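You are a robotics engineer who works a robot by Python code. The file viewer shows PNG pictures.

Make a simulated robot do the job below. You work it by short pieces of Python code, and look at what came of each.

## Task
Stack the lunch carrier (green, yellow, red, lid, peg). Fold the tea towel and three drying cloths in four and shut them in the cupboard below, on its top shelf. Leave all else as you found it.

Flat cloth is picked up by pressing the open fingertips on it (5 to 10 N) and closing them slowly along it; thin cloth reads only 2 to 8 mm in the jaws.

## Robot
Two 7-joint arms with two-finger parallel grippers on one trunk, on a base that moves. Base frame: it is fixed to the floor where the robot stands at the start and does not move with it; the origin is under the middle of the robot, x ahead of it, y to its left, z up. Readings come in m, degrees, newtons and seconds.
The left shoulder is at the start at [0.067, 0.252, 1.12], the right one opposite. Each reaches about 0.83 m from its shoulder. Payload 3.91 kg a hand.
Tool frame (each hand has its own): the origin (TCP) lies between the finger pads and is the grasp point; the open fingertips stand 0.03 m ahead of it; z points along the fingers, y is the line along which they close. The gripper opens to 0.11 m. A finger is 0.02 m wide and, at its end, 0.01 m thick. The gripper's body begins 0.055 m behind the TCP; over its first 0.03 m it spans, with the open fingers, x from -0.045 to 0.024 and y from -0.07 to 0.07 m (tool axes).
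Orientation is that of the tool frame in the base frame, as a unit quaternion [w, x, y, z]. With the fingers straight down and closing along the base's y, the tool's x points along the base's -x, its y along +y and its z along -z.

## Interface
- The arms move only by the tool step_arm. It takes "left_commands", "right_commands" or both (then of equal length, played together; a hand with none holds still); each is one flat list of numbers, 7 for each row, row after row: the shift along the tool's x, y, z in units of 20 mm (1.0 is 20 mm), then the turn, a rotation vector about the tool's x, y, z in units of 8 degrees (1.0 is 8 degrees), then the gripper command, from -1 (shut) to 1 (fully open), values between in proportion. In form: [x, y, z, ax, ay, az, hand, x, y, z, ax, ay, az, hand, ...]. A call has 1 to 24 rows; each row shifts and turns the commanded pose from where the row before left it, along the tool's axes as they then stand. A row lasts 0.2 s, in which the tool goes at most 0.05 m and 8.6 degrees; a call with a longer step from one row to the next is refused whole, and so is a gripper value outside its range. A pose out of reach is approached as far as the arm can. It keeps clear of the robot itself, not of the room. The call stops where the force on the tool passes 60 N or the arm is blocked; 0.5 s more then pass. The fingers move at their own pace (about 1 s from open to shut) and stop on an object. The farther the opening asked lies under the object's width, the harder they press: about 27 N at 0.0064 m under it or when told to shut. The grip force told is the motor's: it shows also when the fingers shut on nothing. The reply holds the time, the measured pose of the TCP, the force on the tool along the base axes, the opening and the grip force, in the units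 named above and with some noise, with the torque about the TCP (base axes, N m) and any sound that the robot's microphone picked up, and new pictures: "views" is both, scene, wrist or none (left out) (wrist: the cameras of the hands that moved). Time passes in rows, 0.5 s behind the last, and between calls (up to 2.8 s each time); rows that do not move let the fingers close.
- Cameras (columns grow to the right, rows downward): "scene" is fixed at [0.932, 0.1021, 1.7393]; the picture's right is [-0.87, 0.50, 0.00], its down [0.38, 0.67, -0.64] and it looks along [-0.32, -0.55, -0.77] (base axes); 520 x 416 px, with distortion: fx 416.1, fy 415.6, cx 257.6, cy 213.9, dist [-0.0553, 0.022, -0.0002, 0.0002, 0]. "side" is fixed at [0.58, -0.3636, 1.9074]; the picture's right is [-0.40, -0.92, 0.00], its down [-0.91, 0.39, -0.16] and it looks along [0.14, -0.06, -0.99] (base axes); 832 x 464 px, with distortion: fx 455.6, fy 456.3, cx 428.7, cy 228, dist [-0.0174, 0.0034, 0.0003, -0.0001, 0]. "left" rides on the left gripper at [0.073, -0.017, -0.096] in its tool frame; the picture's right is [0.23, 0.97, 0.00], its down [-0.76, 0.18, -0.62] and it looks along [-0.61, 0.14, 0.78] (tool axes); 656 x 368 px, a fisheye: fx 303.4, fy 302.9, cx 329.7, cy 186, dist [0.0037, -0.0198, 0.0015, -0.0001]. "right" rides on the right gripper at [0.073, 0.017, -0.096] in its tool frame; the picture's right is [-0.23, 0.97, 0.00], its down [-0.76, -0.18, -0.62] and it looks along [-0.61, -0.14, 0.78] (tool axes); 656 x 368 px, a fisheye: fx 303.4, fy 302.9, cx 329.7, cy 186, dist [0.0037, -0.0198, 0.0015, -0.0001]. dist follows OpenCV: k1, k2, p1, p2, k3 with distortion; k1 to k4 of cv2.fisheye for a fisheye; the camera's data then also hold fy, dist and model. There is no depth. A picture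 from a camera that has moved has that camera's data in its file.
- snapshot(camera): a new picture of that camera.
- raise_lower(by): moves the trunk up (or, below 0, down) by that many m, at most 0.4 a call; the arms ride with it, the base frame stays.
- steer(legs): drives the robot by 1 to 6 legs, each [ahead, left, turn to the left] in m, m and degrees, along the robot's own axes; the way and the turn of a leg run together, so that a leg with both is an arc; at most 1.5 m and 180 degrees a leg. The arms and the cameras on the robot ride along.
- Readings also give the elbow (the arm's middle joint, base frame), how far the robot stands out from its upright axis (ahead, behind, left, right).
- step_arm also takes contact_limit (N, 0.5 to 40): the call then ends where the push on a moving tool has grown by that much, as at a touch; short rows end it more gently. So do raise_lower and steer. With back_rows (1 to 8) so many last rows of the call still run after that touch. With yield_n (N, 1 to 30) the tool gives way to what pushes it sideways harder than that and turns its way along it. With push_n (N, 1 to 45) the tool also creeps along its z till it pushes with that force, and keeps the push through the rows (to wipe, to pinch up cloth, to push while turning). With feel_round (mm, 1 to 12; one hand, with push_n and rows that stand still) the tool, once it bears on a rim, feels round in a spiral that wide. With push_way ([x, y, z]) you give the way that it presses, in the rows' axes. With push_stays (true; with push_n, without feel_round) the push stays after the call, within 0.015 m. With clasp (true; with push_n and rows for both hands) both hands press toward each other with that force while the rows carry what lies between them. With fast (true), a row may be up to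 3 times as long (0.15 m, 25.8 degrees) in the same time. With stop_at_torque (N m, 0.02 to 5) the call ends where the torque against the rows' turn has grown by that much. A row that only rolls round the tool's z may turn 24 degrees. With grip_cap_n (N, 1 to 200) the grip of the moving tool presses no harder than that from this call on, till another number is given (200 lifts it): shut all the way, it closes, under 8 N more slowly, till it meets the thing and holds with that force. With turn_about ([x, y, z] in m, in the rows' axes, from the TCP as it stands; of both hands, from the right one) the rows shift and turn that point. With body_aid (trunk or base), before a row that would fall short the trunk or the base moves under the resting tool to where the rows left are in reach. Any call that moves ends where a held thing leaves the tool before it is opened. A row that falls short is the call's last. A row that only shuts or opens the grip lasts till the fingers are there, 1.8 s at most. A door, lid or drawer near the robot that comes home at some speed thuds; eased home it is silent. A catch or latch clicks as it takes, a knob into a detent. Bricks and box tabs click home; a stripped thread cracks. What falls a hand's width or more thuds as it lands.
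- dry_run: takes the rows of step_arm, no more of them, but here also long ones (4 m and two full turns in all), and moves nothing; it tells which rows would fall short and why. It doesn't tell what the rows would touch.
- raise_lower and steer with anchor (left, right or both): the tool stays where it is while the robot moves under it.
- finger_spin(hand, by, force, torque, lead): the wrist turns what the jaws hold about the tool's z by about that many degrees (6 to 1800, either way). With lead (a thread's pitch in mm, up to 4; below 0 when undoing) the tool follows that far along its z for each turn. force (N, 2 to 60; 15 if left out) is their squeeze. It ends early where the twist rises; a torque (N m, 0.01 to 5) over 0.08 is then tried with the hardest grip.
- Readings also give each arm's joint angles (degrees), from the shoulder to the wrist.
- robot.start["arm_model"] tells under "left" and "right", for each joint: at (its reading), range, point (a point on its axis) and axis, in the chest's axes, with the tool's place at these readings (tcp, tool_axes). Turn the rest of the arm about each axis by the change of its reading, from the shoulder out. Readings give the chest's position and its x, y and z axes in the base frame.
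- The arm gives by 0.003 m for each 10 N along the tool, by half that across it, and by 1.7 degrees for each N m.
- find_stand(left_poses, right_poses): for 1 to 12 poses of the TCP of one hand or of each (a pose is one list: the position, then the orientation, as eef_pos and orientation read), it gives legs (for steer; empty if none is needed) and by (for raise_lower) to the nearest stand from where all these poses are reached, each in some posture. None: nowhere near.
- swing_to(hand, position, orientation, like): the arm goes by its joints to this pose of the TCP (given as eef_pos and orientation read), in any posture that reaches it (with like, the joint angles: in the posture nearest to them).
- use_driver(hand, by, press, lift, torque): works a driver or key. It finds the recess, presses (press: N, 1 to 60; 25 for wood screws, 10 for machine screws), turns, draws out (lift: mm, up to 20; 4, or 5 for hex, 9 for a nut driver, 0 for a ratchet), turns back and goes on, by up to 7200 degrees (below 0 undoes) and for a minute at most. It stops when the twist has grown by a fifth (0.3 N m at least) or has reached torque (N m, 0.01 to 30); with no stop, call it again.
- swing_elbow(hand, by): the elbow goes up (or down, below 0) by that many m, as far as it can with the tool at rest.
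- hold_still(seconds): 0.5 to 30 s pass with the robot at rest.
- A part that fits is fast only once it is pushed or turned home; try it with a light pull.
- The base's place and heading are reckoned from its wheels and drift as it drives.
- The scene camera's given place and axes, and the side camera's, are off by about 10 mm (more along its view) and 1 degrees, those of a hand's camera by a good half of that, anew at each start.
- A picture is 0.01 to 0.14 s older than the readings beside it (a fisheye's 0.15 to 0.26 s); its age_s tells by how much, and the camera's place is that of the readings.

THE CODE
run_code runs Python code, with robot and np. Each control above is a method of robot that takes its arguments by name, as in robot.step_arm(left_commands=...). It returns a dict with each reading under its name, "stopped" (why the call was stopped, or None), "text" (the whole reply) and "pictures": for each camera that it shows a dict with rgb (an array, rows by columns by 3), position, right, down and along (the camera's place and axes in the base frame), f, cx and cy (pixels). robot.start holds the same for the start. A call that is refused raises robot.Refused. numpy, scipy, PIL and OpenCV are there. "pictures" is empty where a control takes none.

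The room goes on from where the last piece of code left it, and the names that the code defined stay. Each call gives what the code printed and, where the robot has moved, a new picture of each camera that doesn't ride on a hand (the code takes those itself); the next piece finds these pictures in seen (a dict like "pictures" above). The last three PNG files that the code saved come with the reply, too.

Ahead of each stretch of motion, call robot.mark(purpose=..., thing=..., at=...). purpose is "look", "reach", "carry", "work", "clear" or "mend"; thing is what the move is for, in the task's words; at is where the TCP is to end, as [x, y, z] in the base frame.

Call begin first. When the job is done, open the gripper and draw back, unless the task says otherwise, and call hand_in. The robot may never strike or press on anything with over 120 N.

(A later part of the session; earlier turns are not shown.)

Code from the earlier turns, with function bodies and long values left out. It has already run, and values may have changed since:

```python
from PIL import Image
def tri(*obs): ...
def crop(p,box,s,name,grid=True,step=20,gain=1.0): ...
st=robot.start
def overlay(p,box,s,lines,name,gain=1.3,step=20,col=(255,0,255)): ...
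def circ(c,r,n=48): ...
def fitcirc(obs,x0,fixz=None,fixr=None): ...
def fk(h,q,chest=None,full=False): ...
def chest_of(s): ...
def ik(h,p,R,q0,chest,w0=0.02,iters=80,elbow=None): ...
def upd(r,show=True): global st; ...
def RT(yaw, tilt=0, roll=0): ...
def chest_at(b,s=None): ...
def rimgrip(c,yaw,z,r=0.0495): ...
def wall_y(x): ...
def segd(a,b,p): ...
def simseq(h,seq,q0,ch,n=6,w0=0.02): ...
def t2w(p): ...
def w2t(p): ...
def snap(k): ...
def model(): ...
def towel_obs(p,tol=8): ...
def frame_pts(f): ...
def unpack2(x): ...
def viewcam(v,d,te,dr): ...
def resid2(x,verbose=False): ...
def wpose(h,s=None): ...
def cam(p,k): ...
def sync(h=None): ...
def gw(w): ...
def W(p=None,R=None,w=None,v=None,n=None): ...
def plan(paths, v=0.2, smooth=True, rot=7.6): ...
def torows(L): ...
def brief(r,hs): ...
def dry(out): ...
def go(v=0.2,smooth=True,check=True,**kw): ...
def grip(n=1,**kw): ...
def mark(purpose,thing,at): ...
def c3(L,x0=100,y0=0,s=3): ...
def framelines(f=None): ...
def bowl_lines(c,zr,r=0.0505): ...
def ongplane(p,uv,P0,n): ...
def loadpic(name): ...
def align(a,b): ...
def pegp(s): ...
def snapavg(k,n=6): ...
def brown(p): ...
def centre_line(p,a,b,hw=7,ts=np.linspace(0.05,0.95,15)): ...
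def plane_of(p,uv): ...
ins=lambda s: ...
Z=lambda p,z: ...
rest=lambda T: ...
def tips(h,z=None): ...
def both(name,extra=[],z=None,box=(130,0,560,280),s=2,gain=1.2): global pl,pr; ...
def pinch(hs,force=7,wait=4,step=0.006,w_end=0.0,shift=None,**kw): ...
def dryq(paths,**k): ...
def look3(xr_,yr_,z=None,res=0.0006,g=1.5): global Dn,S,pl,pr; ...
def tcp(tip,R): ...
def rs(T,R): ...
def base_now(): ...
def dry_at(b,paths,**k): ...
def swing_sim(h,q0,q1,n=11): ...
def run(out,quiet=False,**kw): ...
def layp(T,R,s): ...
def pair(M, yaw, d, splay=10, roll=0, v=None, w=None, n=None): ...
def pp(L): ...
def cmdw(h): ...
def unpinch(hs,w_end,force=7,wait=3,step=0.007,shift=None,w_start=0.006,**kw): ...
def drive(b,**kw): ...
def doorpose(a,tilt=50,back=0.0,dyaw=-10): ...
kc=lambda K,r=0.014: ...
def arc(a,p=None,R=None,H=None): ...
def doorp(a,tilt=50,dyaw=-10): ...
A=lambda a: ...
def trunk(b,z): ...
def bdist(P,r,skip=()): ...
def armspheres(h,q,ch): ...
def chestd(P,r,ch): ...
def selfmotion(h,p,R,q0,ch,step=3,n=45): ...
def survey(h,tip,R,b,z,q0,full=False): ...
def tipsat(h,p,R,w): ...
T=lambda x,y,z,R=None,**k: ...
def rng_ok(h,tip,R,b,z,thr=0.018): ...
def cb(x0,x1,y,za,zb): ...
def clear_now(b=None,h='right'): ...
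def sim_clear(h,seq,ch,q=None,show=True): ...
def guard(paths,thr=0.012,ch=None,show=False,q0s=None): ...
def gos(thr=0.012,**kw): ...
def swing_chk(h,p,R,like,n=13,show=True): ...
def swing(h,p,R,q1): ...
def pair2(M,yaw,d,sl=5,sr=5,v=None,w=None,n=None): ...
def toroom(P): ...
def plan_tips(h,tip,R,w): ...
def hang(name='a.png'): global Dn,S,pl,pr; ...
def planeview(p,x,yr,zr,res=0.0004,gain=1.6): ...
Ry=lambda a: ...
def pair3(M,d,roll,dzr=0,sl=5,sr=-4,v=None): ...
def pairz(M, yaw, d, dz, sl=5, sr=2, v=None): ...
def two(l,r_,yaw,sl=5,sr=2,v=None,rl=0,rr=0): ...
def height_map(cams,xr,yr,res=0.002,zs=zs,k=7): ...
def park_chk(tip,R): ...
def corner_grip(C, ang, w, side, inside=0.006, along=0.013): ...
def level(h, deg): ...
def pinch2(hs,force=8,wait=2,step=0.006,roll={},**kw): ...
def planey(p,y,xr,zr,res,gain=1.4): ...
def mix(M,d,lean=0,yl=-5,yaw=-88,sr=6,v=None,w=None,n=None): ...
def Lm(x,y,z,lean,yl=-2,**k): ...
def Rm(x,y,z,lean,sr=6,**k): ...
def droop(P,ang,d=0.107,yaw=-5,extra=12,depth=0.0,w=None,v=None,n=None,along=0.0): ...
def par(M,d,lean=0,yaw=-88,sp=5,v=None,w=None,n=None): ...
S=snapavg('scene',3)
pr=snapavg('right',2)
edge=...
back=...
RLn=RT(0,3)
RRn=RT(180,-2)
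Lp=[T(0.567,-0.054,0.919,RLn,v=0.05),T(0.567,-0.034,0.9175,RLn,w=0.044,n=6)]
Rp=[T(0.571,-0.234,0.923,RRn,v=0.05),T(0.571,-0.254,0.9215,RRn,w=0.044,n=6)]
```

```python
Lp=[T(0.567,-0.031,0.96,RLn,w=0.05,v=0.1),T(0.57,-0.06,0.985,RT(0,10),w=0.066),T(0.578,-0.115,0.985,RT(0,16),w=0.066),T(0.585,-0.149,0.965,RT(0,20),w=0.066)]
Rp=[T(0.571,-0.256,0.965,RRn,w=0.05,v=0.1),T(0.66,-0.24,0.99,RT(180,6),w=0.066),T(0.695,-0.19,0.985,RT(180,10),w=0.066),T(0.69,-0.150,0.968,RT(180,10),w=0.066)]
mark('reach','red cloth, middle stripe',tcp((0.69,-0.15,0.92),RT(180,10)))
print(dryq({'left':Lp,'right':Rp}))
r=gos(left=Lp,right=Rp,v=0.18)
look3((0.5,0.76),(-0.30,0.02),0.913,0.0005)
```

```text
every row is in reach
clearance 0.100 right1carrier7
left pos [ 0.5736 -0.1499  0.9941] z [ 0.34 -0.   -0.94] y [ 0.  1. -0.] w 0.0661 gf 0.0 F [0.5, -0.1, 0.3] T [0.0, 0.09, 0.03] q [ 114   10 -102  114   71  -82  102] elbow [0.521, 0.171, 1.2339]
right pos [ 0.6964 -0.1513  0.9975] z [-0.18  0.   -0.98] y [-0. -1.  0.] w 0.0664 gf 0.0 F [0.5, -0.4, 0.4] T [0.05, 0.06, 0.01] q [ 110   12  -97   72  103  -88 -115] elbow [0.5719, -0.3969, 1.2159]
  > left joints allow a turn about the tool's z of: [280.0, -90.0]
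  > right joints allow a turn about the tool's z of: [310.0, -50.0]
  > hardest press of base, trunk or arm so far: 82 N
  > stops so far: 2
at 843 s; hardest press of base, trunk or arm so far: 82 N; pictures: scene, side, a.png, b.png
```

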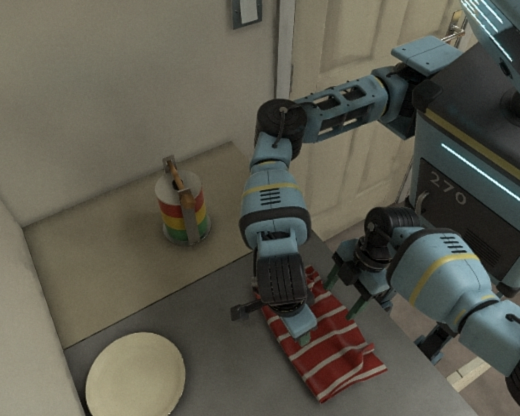

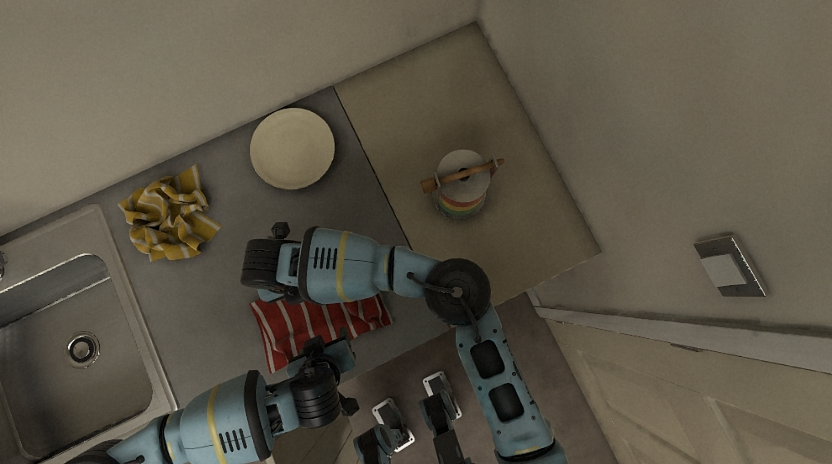

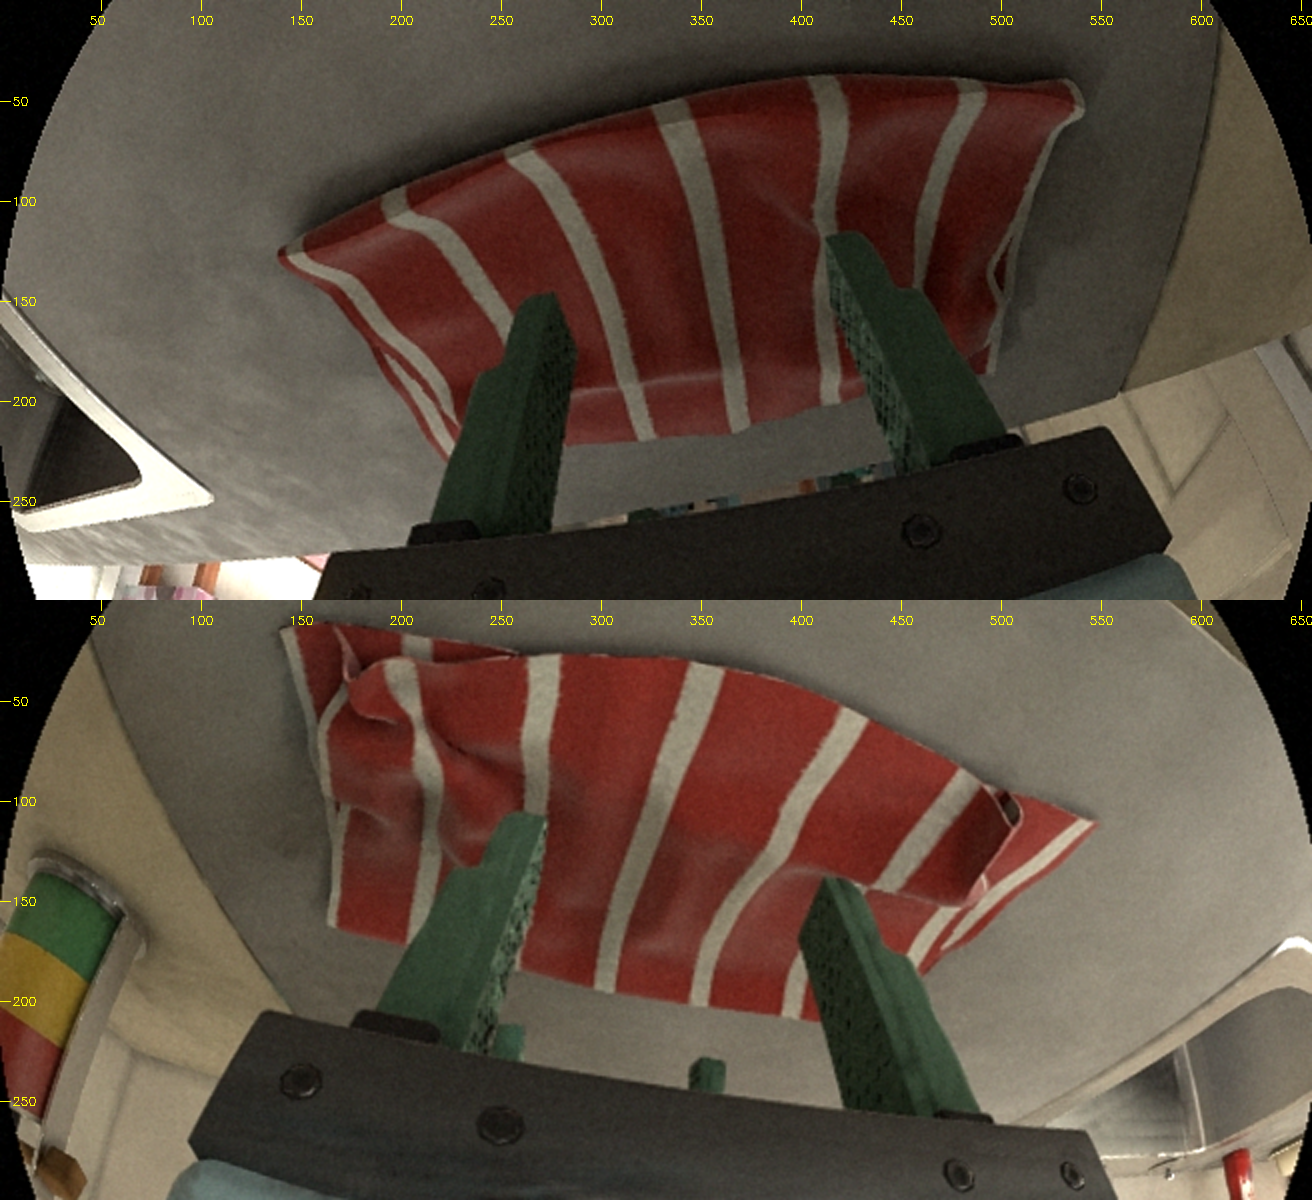

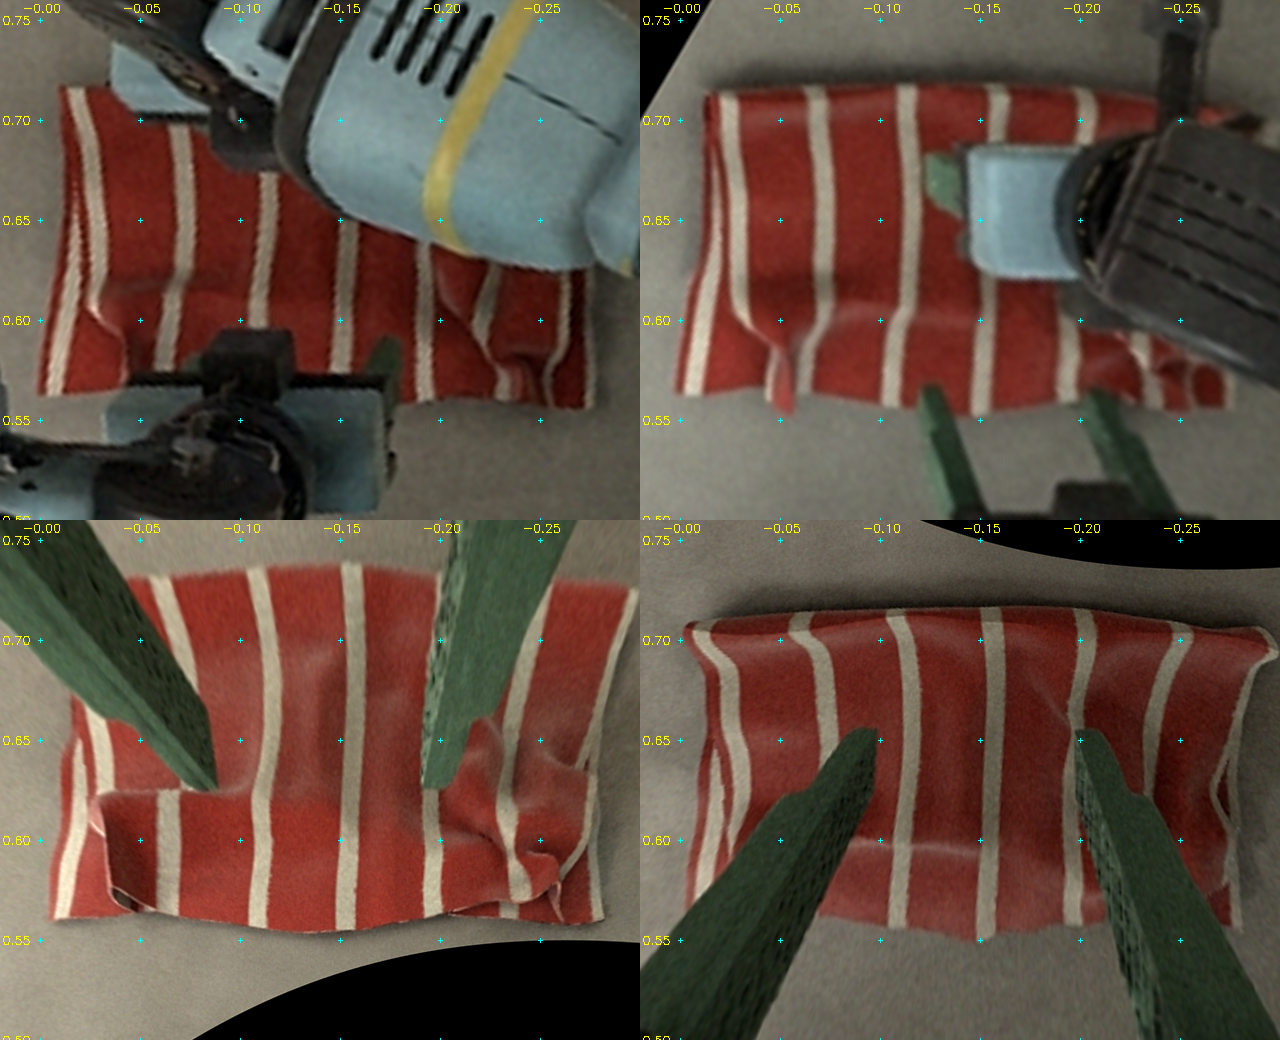

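```python
RL2=RT(-1,20); RR2=RT(179,10)
r=gos(left=[T(0.594,-0.152,0.94,RL2,w=0.066),T(0.595,-0.152,0.920,RL2,w=0.066,v=0.06)],right=[T(0.69,-0.155,0.944,RR2,w=0.066),T(0.69,-0.155,0.921,RR2,w=0.066,v=0.06)],v=0.12)
r=pinch2(['left','right'],8,wait=4,step=0.0066)
pl=snapavg('left',3); pr=snapavg('right',3)
Image.fromarray(np.hstack([crop(pr,(230,40,470,240),3,None,gain=1.6),crop(pl,(230,40,470,240),3,None,gain=1.1)])).save('a.png')
```

```text
clearance 0.081 left1counter13
left pos [ 0.5829 -0.1524  0.9488] z [ 0.34 -0.01 -0.94] y [ 0.02  1.   -0.  ] w 0.0661 gf 0.0 F [0.7, -0.4, 0.4] T [0.04, 0.11, 0.04] q [ 110    9 -106  111   66  -78  102] elbow [0.5231, 0.1649, 1.2079]
right pos [ 0.6955 -0.1565  0.9506] z [-0.18  0.   -0.98] y [-0.02 -1.   -0.  ] w 0.0664 gf 0.0 F [0.2, -0.3, 0.7] T [0.03, 0.02, 0.01] q [ 107   12 -100   72  101  -84 -115] elbow [0.572, -0.399, 1.1938]
  > left joints allow a turn about the tool's z of: [280.0, -100.0]
  > right joints allow a turn about the tool's z of: [300.0, -50.0]
  > hardest press of base, trunk or arm so far: 82 N
  > stops so far: 2
left pos [ 0.586  -0.1521  0.943 ] z [ 0.34 -0.01 -0.94] y [ 0.02  1.   -0.  ] w 0.0099 gf 24.0 F [1.7, 0.5, 6.8] T [0.12, 0.09, 0.06] q [ 109    9 -106  110   65  -78  101] elbow [0.5229, 0.1661, 1.201]
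right pos [ 0.6938 -0.1558  0.9451] z [-0.17  0.01 -0.98] y [-0.02 -1.   -0.  ] w 0.0057 gf 4.3 F [-0.1, -1.6, 9.4] T [-0.03, 0.01, 0.0] q [ 106   12 -100   72  100  -84 -115] elbow [0.572, -0.399, 1.188]
  > left_mean force: [0.81, 0.61, 8.28]
  > right_mean force: [0.26, -0.91, 7.74]
  > left joints allow a turn about the tool's z of: [280.0, -100.0]
  > right joints allow a turn about the tool's z of: [300.0, -50.0]
  > hardest press of base, trunk or arm so far: 82 N
  > stops so far: 2
at 854 s; hardest press of base, trunk or arm so far: 82 N; pictures: scene, side, a.png
```

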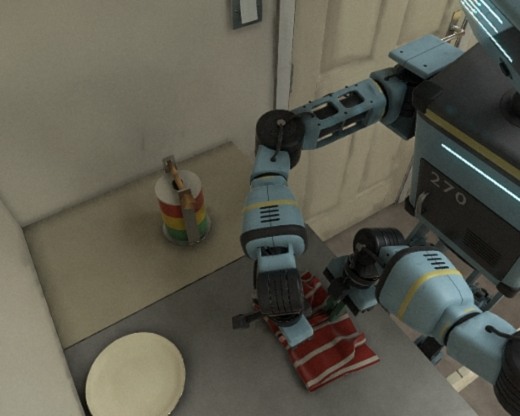

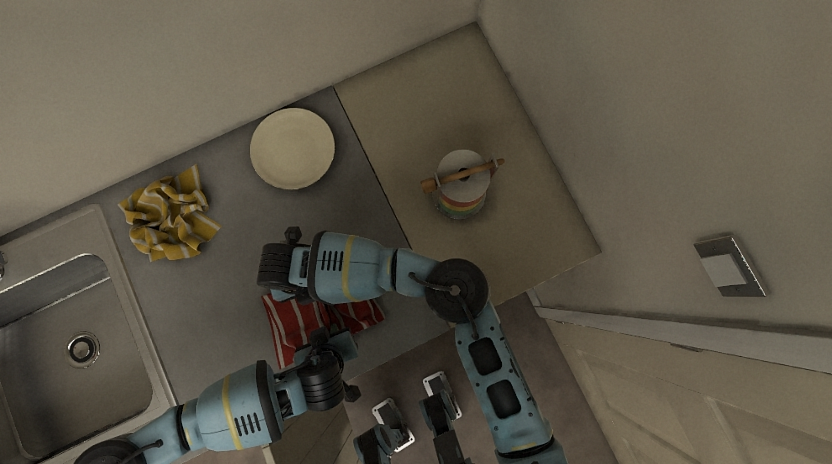

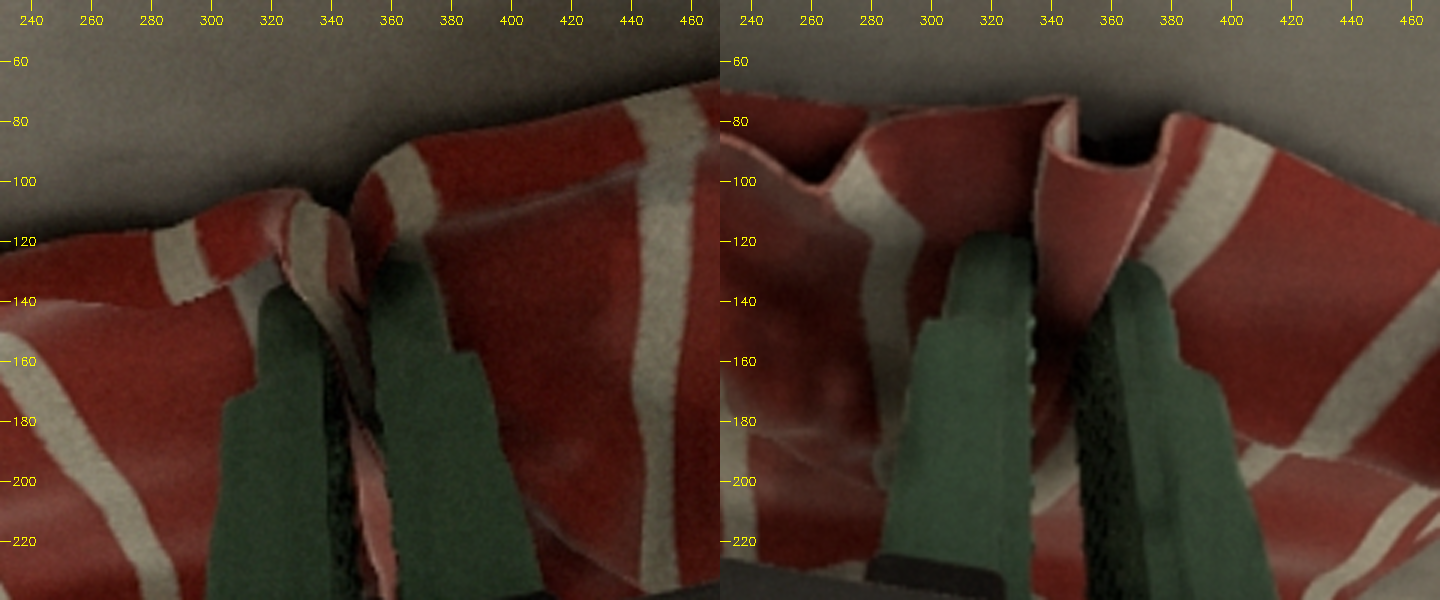

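```python
r=gos(left=[T(0.595,-0.152,0.934,RL2,v=0.04)],right=[T(0.69,-0.155,0.935,RR2,v=0.04)])
pl=snapavg('left',5); pr=snapavg('right',3)
Image.fromarray(crop(pl,(240,30,460,170),6,None,gain=1.7)).save('a.png')
Image.fromarray(np.hstack([crop(pr,(130,0,570,240),2,None,gain=1.6),crop(pl,(130,0,570,240),2,None,gain=1.1)])).save('b.png')
```

```text
clearance 0.084 left0counter13
left pos [ 0.5841 -0.1521  0.9632] z [ 0.34 -0.01 -0.94] y [ 0.02  1.   -0.  ] w 0.0092 gf 21.7 F [1.0, -0.4, 0.7] T [0.05, 0.04, 0.02] q [ 111    9 -104  112   67  -79  100] elbow [0.5231, 0.168, 1.212]
right pos [ 0.6959 -0.1555  0.9658] z [-0.18  0.   -0.98] y [-0.02 -1.   -0.  ] w 0.0036 gf 27.2 F [-0.4, -0.2, 0.5] T [0.03, 0.05, 0.01] q [ 108   12  -98   73  101  -86 -115] elbow [0.5719, -0.4001, 1.1979]
  > left joints allow a turn about the tool's z of: [280.0, -100.0]
  > right joints allow a turn about the tool's z of: [300.0, -50.0]
  > hardest press of base, trunk or arm so far: 82 N
  > stops so far: 2
at 856 s; hardest press of base, trunk or arm so far: 82 N; pictures: scene, side, a.png, b.png
```

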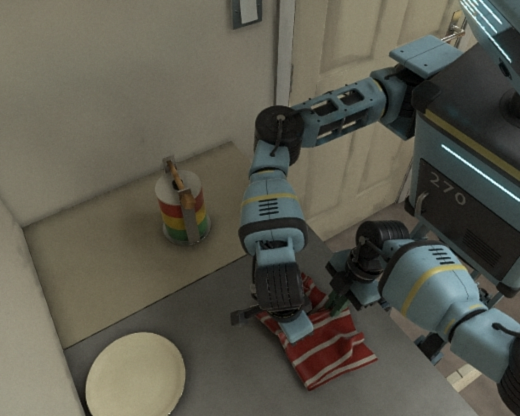

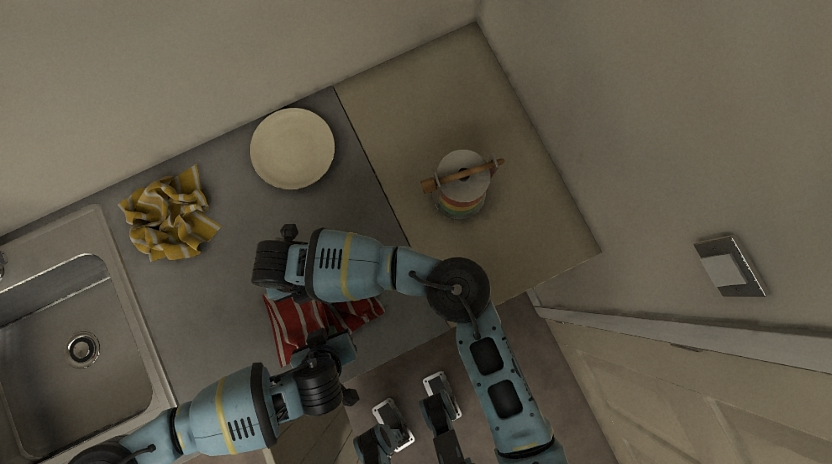

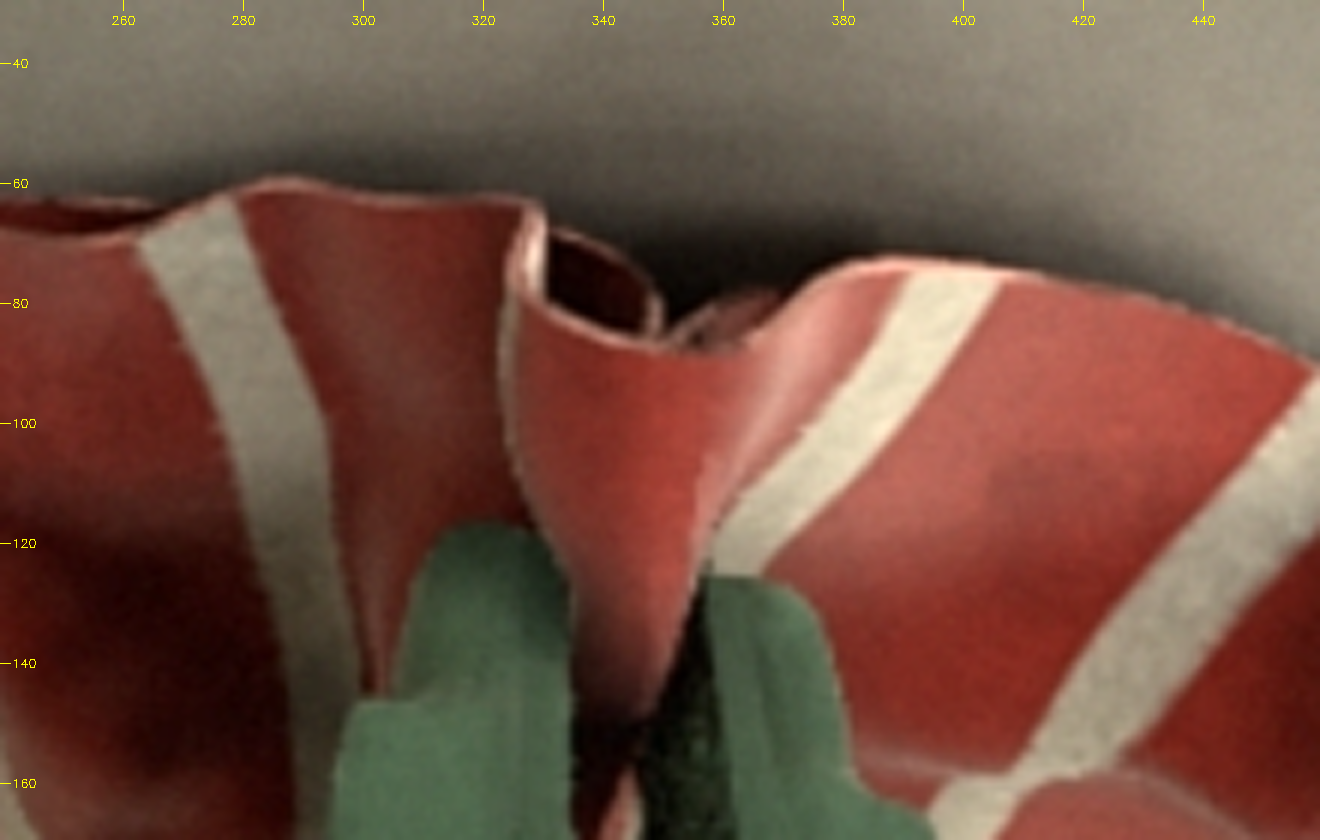

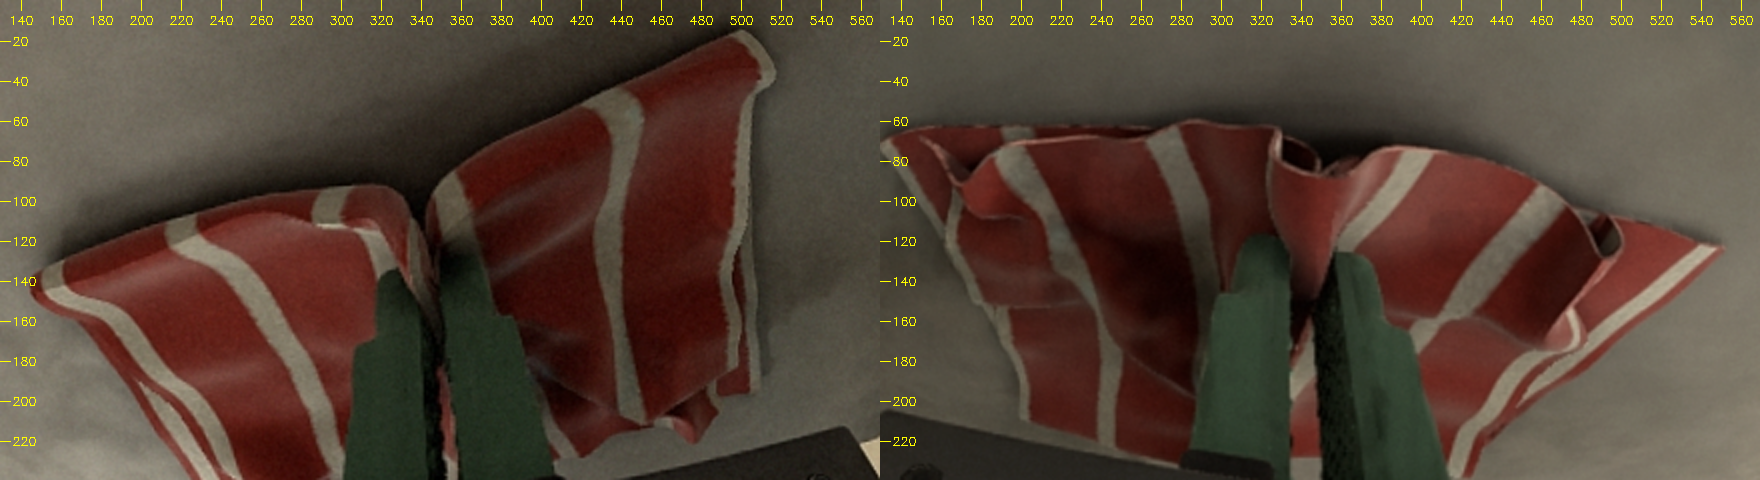

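```python
r=go(left=[T(0.597,-0.152,0.9215,RL2,v=0.05),T(0.597,-0.1615,0.9215,RL2,w=0.030,n=3),T(0.597,-0.1615,0.917,RL2,w=0.030,n=1)],right=[T(0.69,-0.155,0.924,RR2,v=0.05),T(0.69,-0.155,0.924,RR2,n=3),T(0.69,-0.155,0.924,RR2,n=1)],smooth=False)
pl=snapavg('left',3); a=crop(pl,(240,40,460,180),4,None,gain=1.5)
r=pinch(['left'],8,wait=3,step=0.006,shift={'left':[0,0.005,0]})
pl=snapavg('left',3); b=crop(pl,(240,40,460,180),4,None,gain=1.5)
Image.fromarray(np.vstack([a,b])).save('a.png')
```

```text
left pos [ 0.5859 -0.1614  0.9458] z [ 0.34 -0.01 -0.94] y [ 0.02  1.   -0.  ] w 0.0305 gf 0.0 F [1.0, -0.2, 0.8] T [0.02, 0.17, 0.04] q [ 109    8 -105  109   65  -79  100] elbow [0.5241, 0.1581, 1.1989]
right pos [ 0.6963 -0.1556  0.9542] z [-0.18  0.   -0.98] y [-0.02 -1.   -0.  ] w 0.0036 gf 27.1 F [0.4, -0.2, 0.8] T [0.01, 0.05, 0.03] q [ 107   12  -98   72  100  -85 -115] elbow [0.572, -0.3991, 1.191]
  > left joints allow a turn about the tool's z of: [280.0, -100.0]
  > right joints allow a turn about the tool's z of: [300.0, -50.0]
  > hardest press of base, trunk or arm so far: 82 N
  > stops so far: 2
left pos [ 0.5879 -0.1587  0.943 ] z [ 0.34 -0.01 -0.94] y [ 0.03  1.   -0.  ] w 0.0105 gf 25.5 F [0.9, -2.2, 8.4] T [-0.02, 0.08, 0.05] q [ 108    8 -105  109   65  -78  100] elbow [0.5239, 0.1609, 1.1969]
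  > left joints allow a turn about the tool's z of: [280.0, -110.0]
  > hardest press of base, trunk or arm so far: 82 N
  > stops so far: 2
at 859 s; hardest press of base, trunk or arm so far: 82 N; pictures: scene, side, a.png
```

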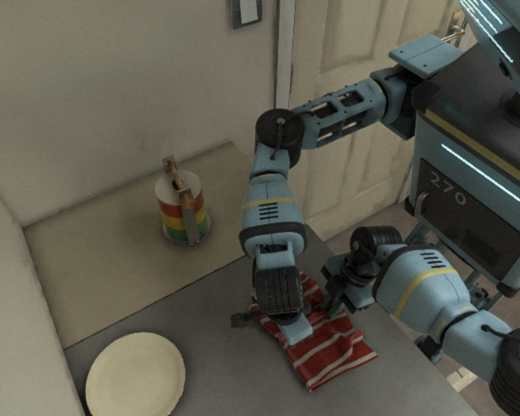

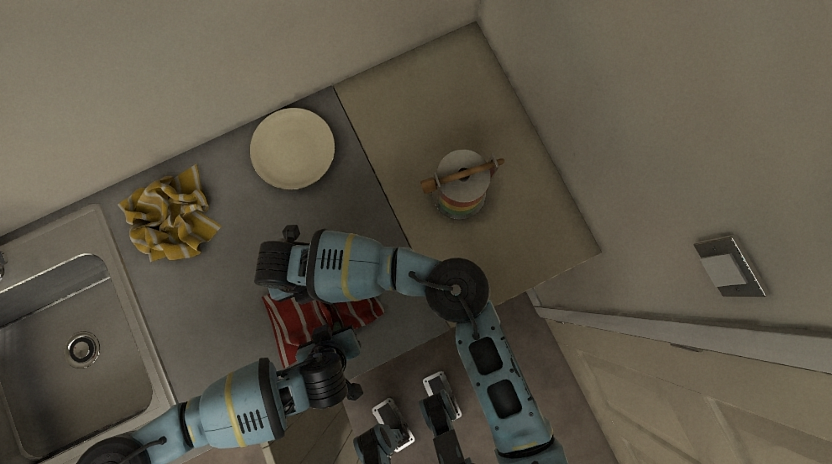

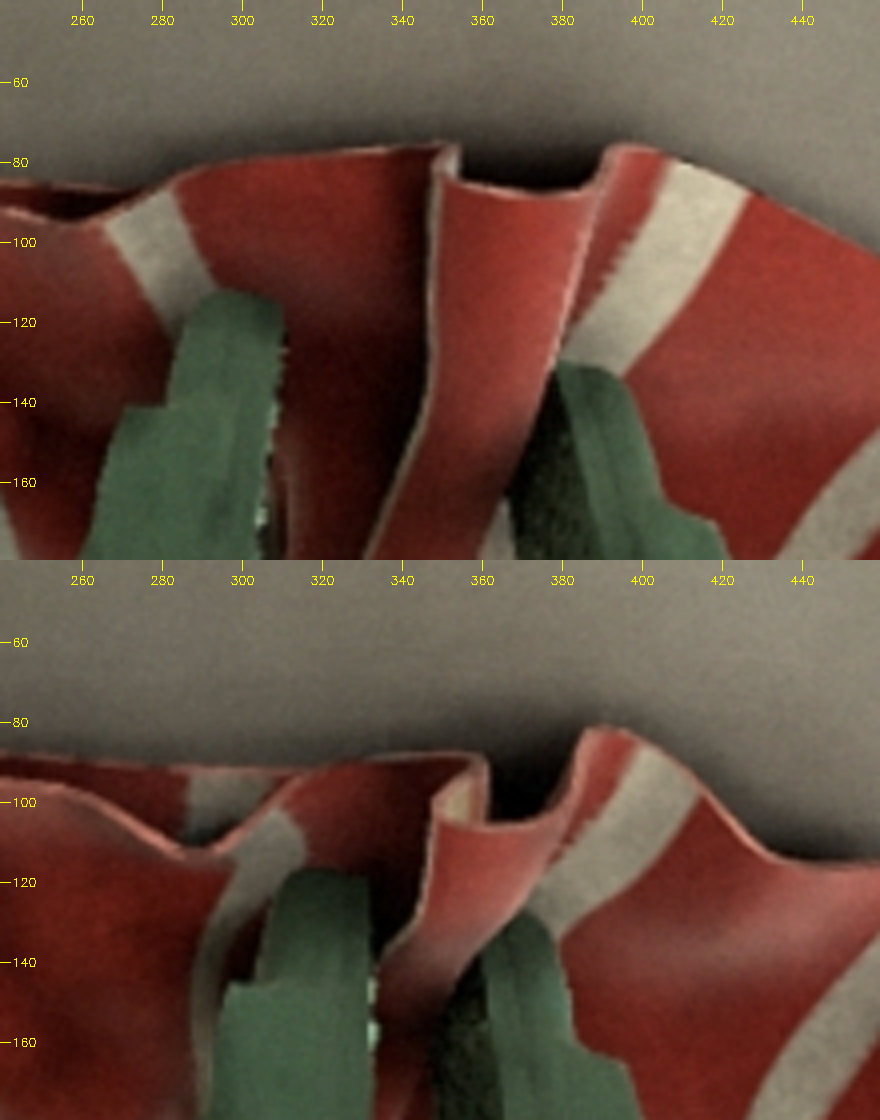

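```python
r=unpinch(['left'],0.060,force=7,wait=1,step=0.007,w_start=0.014,shift={'left':[0,0.006,0]})
pl=snapavg('left',3); a=crop(pl,(220,30,480,190),4,None,gain=1.4)
r=go(left=[T(0.596,-0.152,0.936,RL2,w=0.060,v=0.06),T(0.594,-0.156,0.936,RL2,w=0.033,n=3)],smooth=False)
pl=snapavg('left',3); b=overlay(pl,(220,30,480,190),4,plan_tips('left',(0.594,-0.156,0.917),RL2,0.033),None,gain=1.4)
Image.fromarray(np.vstack([a,b])).save('a.png')
```

```text
left pos [ 0.5881 -0.1513  0.9431] z [ 0.34 -0.01 -0.94] y [ 0.02  1.   -0.  ] w 0.0592 gf 0.1 F [0.5, -0.5, 8.4] T [-0.07, 0.13, 0.01] q [ 108    9 -105  110   64  -78  100] elbow [0.5231, 0.1691, 1.196]
  > left joints allow a turn about the tool's z of: [280.0, -110.0]
  > hardest press of base, trunk or arm so far: 82 N
  > stops so far: 2
left pos [ 0.5835 -0.1553  0.9644] z [ 0.34  0.   -0.94] y [0.02 1.   0.01] w 0.0329 gf 0.0 F [0.7, -0.7, 0.4] T [0.08, 0.12, 0.06] q [ 110    9 -103  111   67  -81  100] elbow [0.5239, 0.165, 1.2071]
  > left joints allow a turn about the tool's z of: [280.0, -100.0]
  > hardest press of base, trunk or arm so far: 82 N
  > stops so far: 2
at 869 s; hardest press of base, trunk or arm so far: 82 N; pictures: scene, side, a.png
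```

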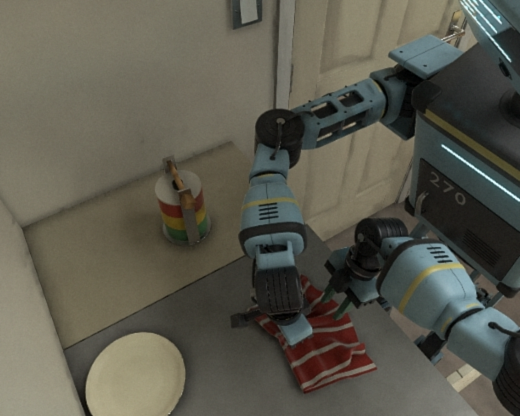

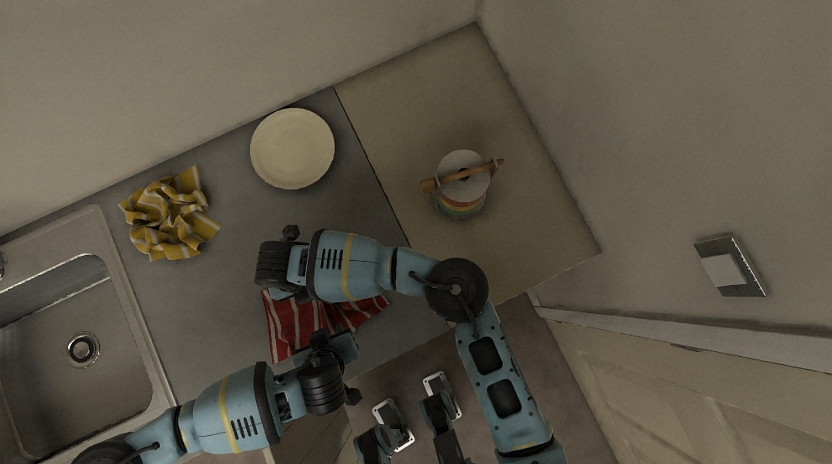

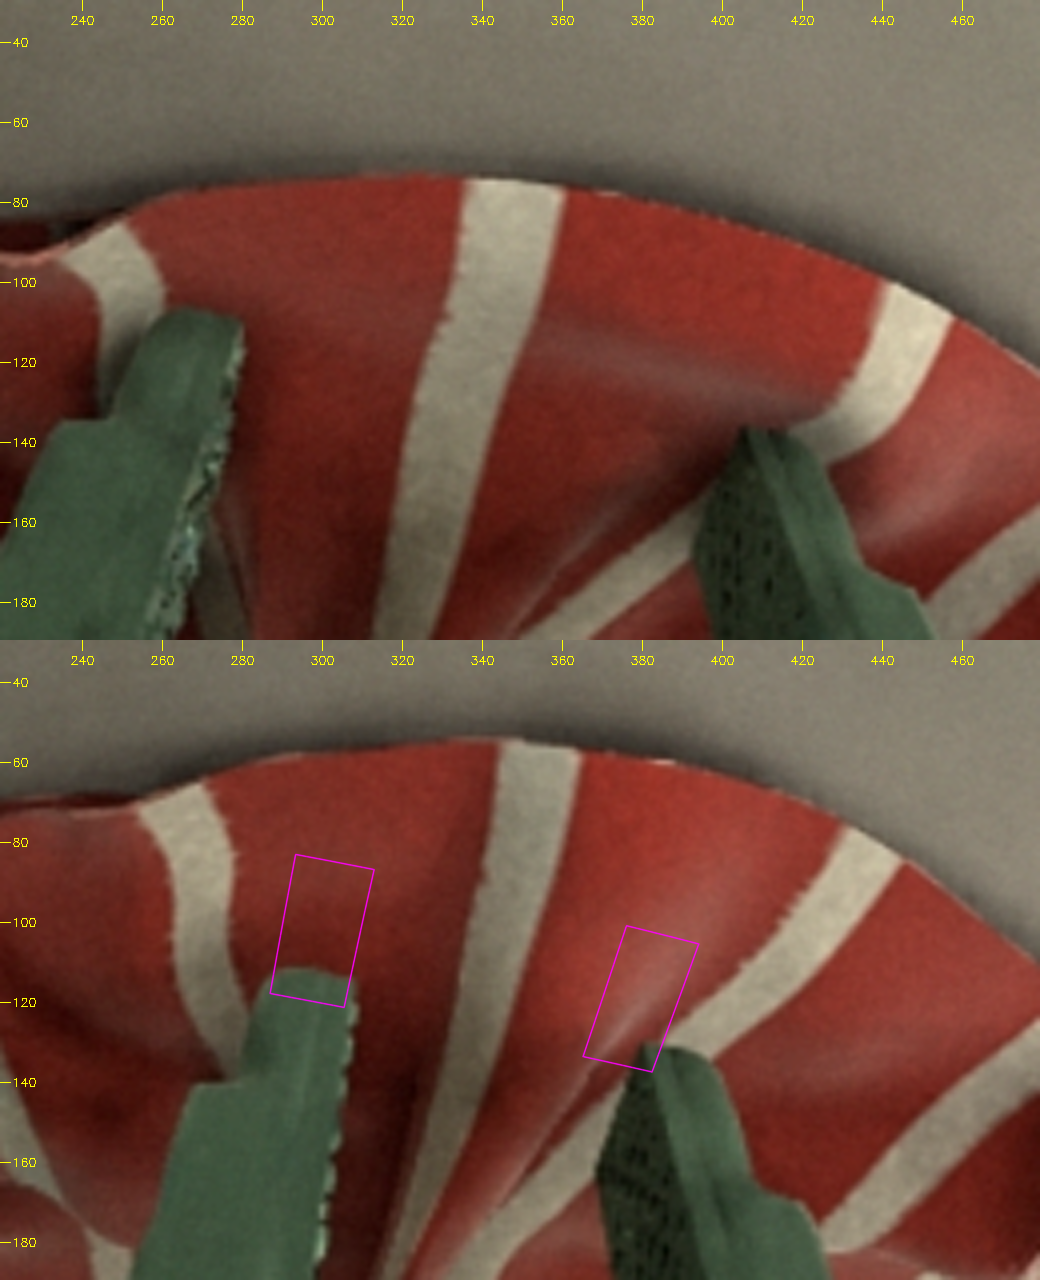

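```python
import inspect
look3((0.5,0.8),(-0.33,0.03))
for h in ['left','right']:
    p,R=wpose(h); print(h,(p+0.03*R[:,2]).round(4),st[h+'_gripper_width'])
```

```text
left [ 0.5937 -0.1552  0.9362] 0.0329
right [ 0.6909 -0.1557  0.9245] 0.0036
at 869 s; hardest press of base, trunk or arm so far: 82 N; pictures: a.png, b.png
```

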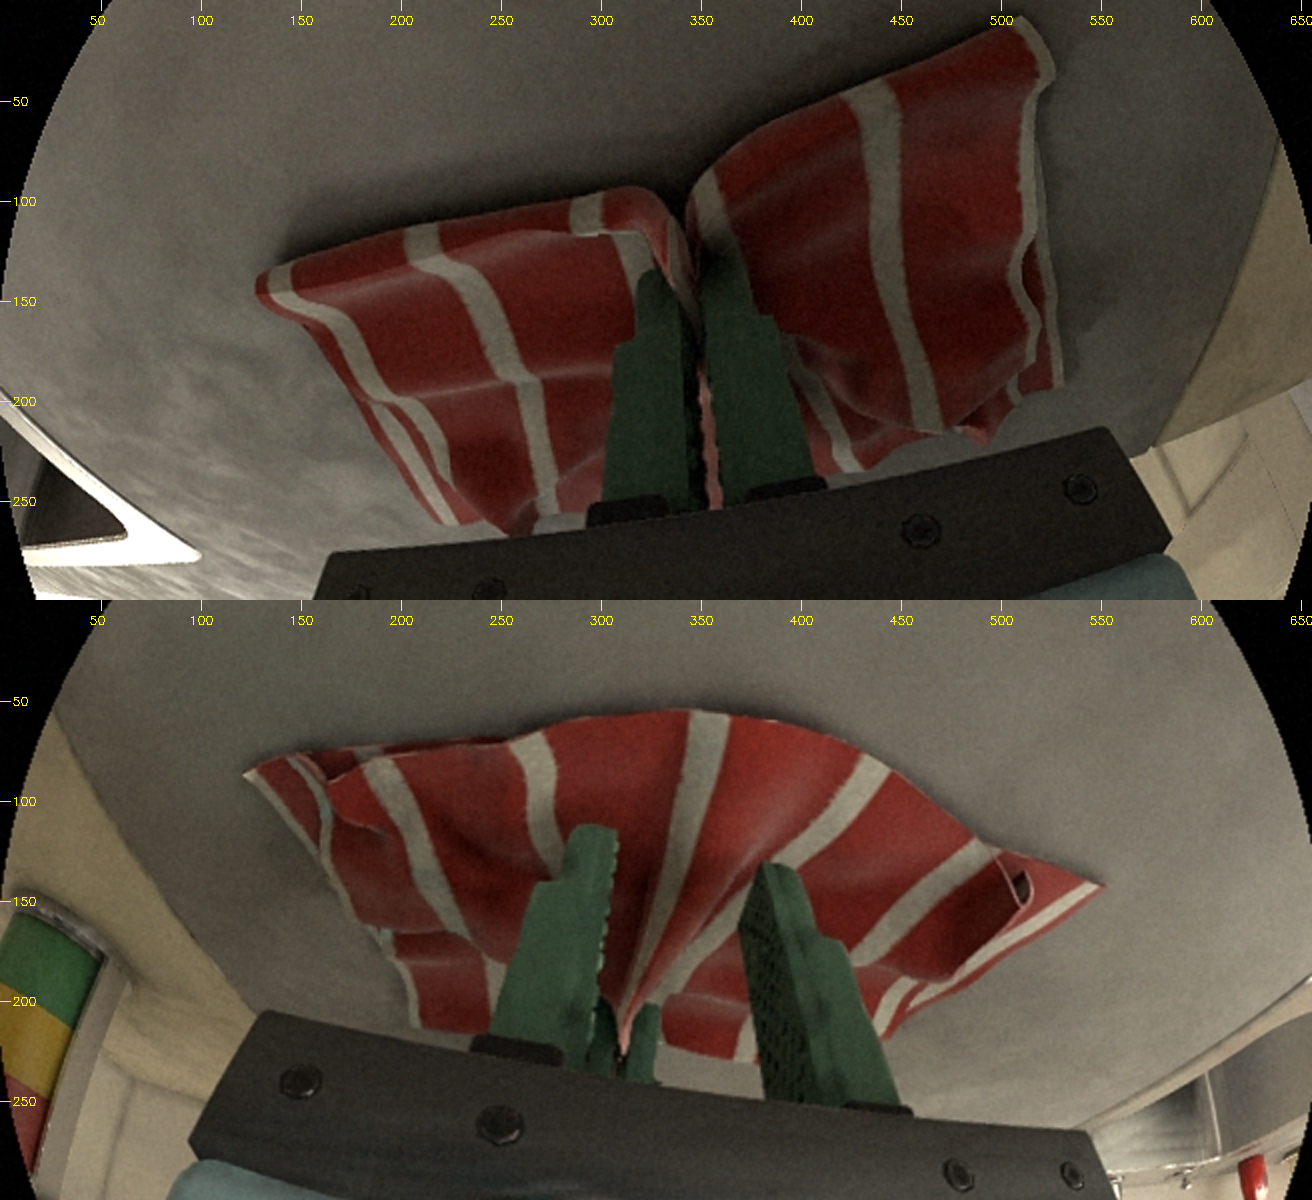

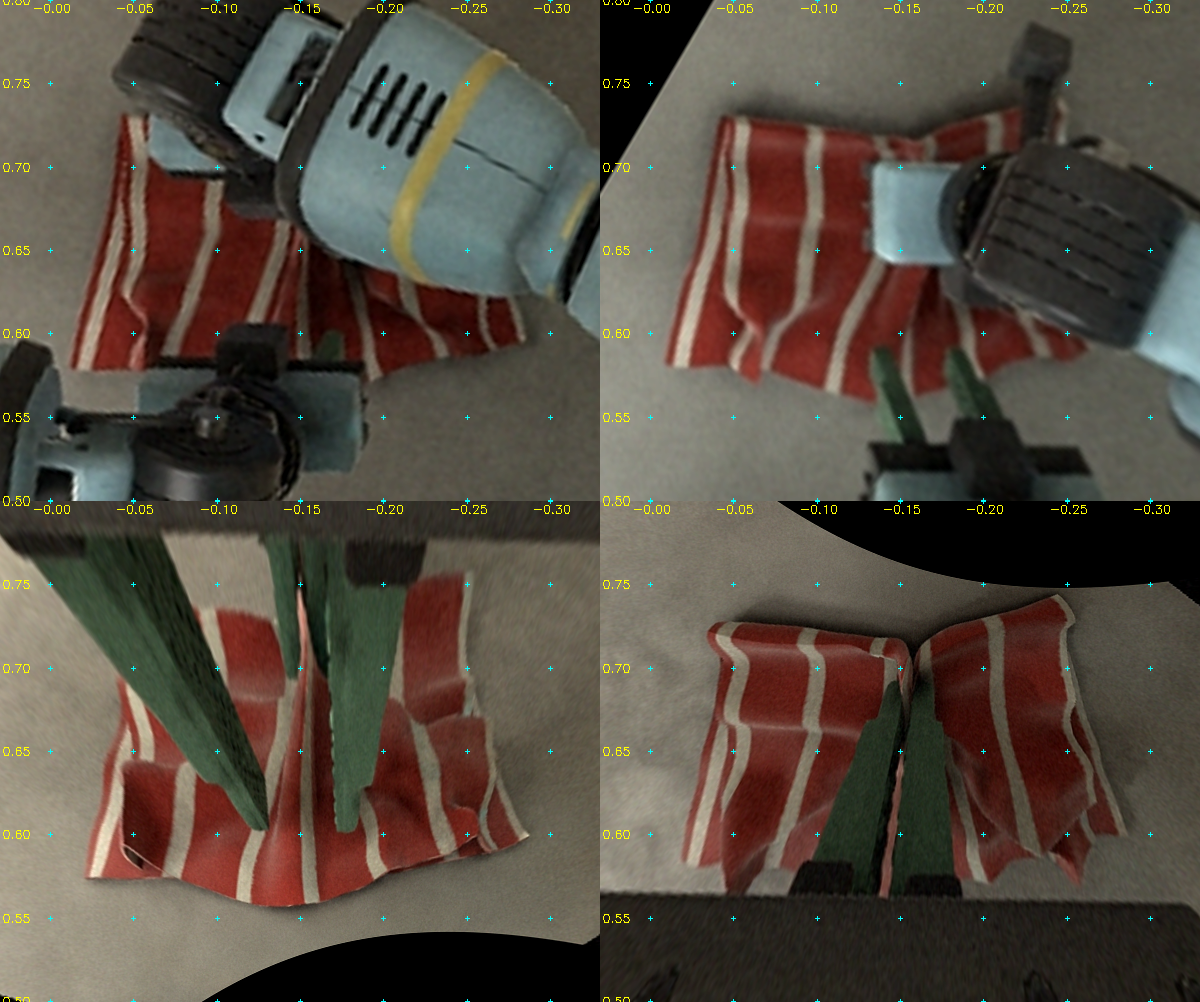

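```python
mark('reach','red drying cloth',tcp((0.594,-0.155,0.917),RL2))
r=gos(left=[T(0.594,-0.155,0.9175,RL2,w=0.033)],v=0.08)
brief(r,['left'])
r=pinch(['left'],8,wait=3,step=0.006)
brief(r,['left','right'])
look3((0.5,0.8),(-0.33,0.03))
```

```text
clearance 0.078 left0counter14
left pos [ 0.5837 -0.154   0.9459] z [ 0.34  0.   -0.94] y [0.02 1.   0.01] w 0.0329 gf 0.0 F [-0.1, -0.3, 0.6] T [0.03, 0.03, 0.04] q [ 108    9 -104  110   64  -80  100] elbow [0.5229, 0.1649, 1.1948]
  > left joints allow a turn about the tool's z of: [280.0, -100.0]
  > hardest press of base, trunk or arm so far: 82 N
  > stops so far: 2
left pos [ 0.5837 -0.154   0.9459] z [ 0.34  0.   -0.94] y [0.02 1.   0.01] w 0.0329 gf 0.0 F [-0.1, -0.3, 0.6] T [0.03, 0.03, 0.04] q [ 108    9 -104  110   64  -80  100] elbow [0.5229, 0.1649, 1.1948]
  > left joints allow a turn about the tool's z of: [280.0, -100.0]
  > hardest press of base, trunk or arm so far: 82 N
  > stops so far: 2
left pos [ 0.5857 -0.1543  0.9432] z [ 0.35 -0.   -0.94] y [0.02 1.   0.  ] w 0.0053 gf 4.5 F [2.5, -0.2, 9.0] T [-0.01, 0.01, 0.04] q [ 107    9 -104  110   64  -80  100] elbow [0.5229, 0.1649, 1.1929]
  > left_mean force: [1.86, -0.21, 8.59]
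  > right_mean force: [-1.49, -0.23, 0.63]
  > left joints allow a turn about the tool's z of: [280.0, -100.0]
  > hardest press of base, trunk or arm so far: 82 N
  > stops so far: 2
left pos [ 0.5857 -0.1543  0.9432] z [ 0.35 -0.   -0.94] y [0.02 1.   0.  ] w 0.0053 gf 4.5 F [2.5, -0.2, 9.0] T [-0.01, 0.01, 0.04] q [ 107    9 -104  110   64  -80  100] elbow [0.5229, 0.1649, 1.1929]
right pos [ 0.6955 -0.1555  0.954 ] z [-0.18  0.   -0.98] y [-0.02 -1.   -0.  ] w 0.0036 gf 26.7 F [-2.0, -0.1, 0.4] T [0.01, 0.04, 0.02] q [ 107   12  -98   72  100  -85 -115] elbow [0.572, -0.3991, 1.191]
  > left_mean force: [1.86, -0.21, 8.59]
  > right_mean force: [-1.49, -0.23, 0.63]
  > left joints allow a turn about the tool's z of: [280.0, -100.0]
  > hardest press of base, trunk or arm so far: 82 N
  > stops so far: 2
at 878 s; hardest press of base, trunk or arm so far: 82 N; pictures: scene, side, a.png, b.png
```

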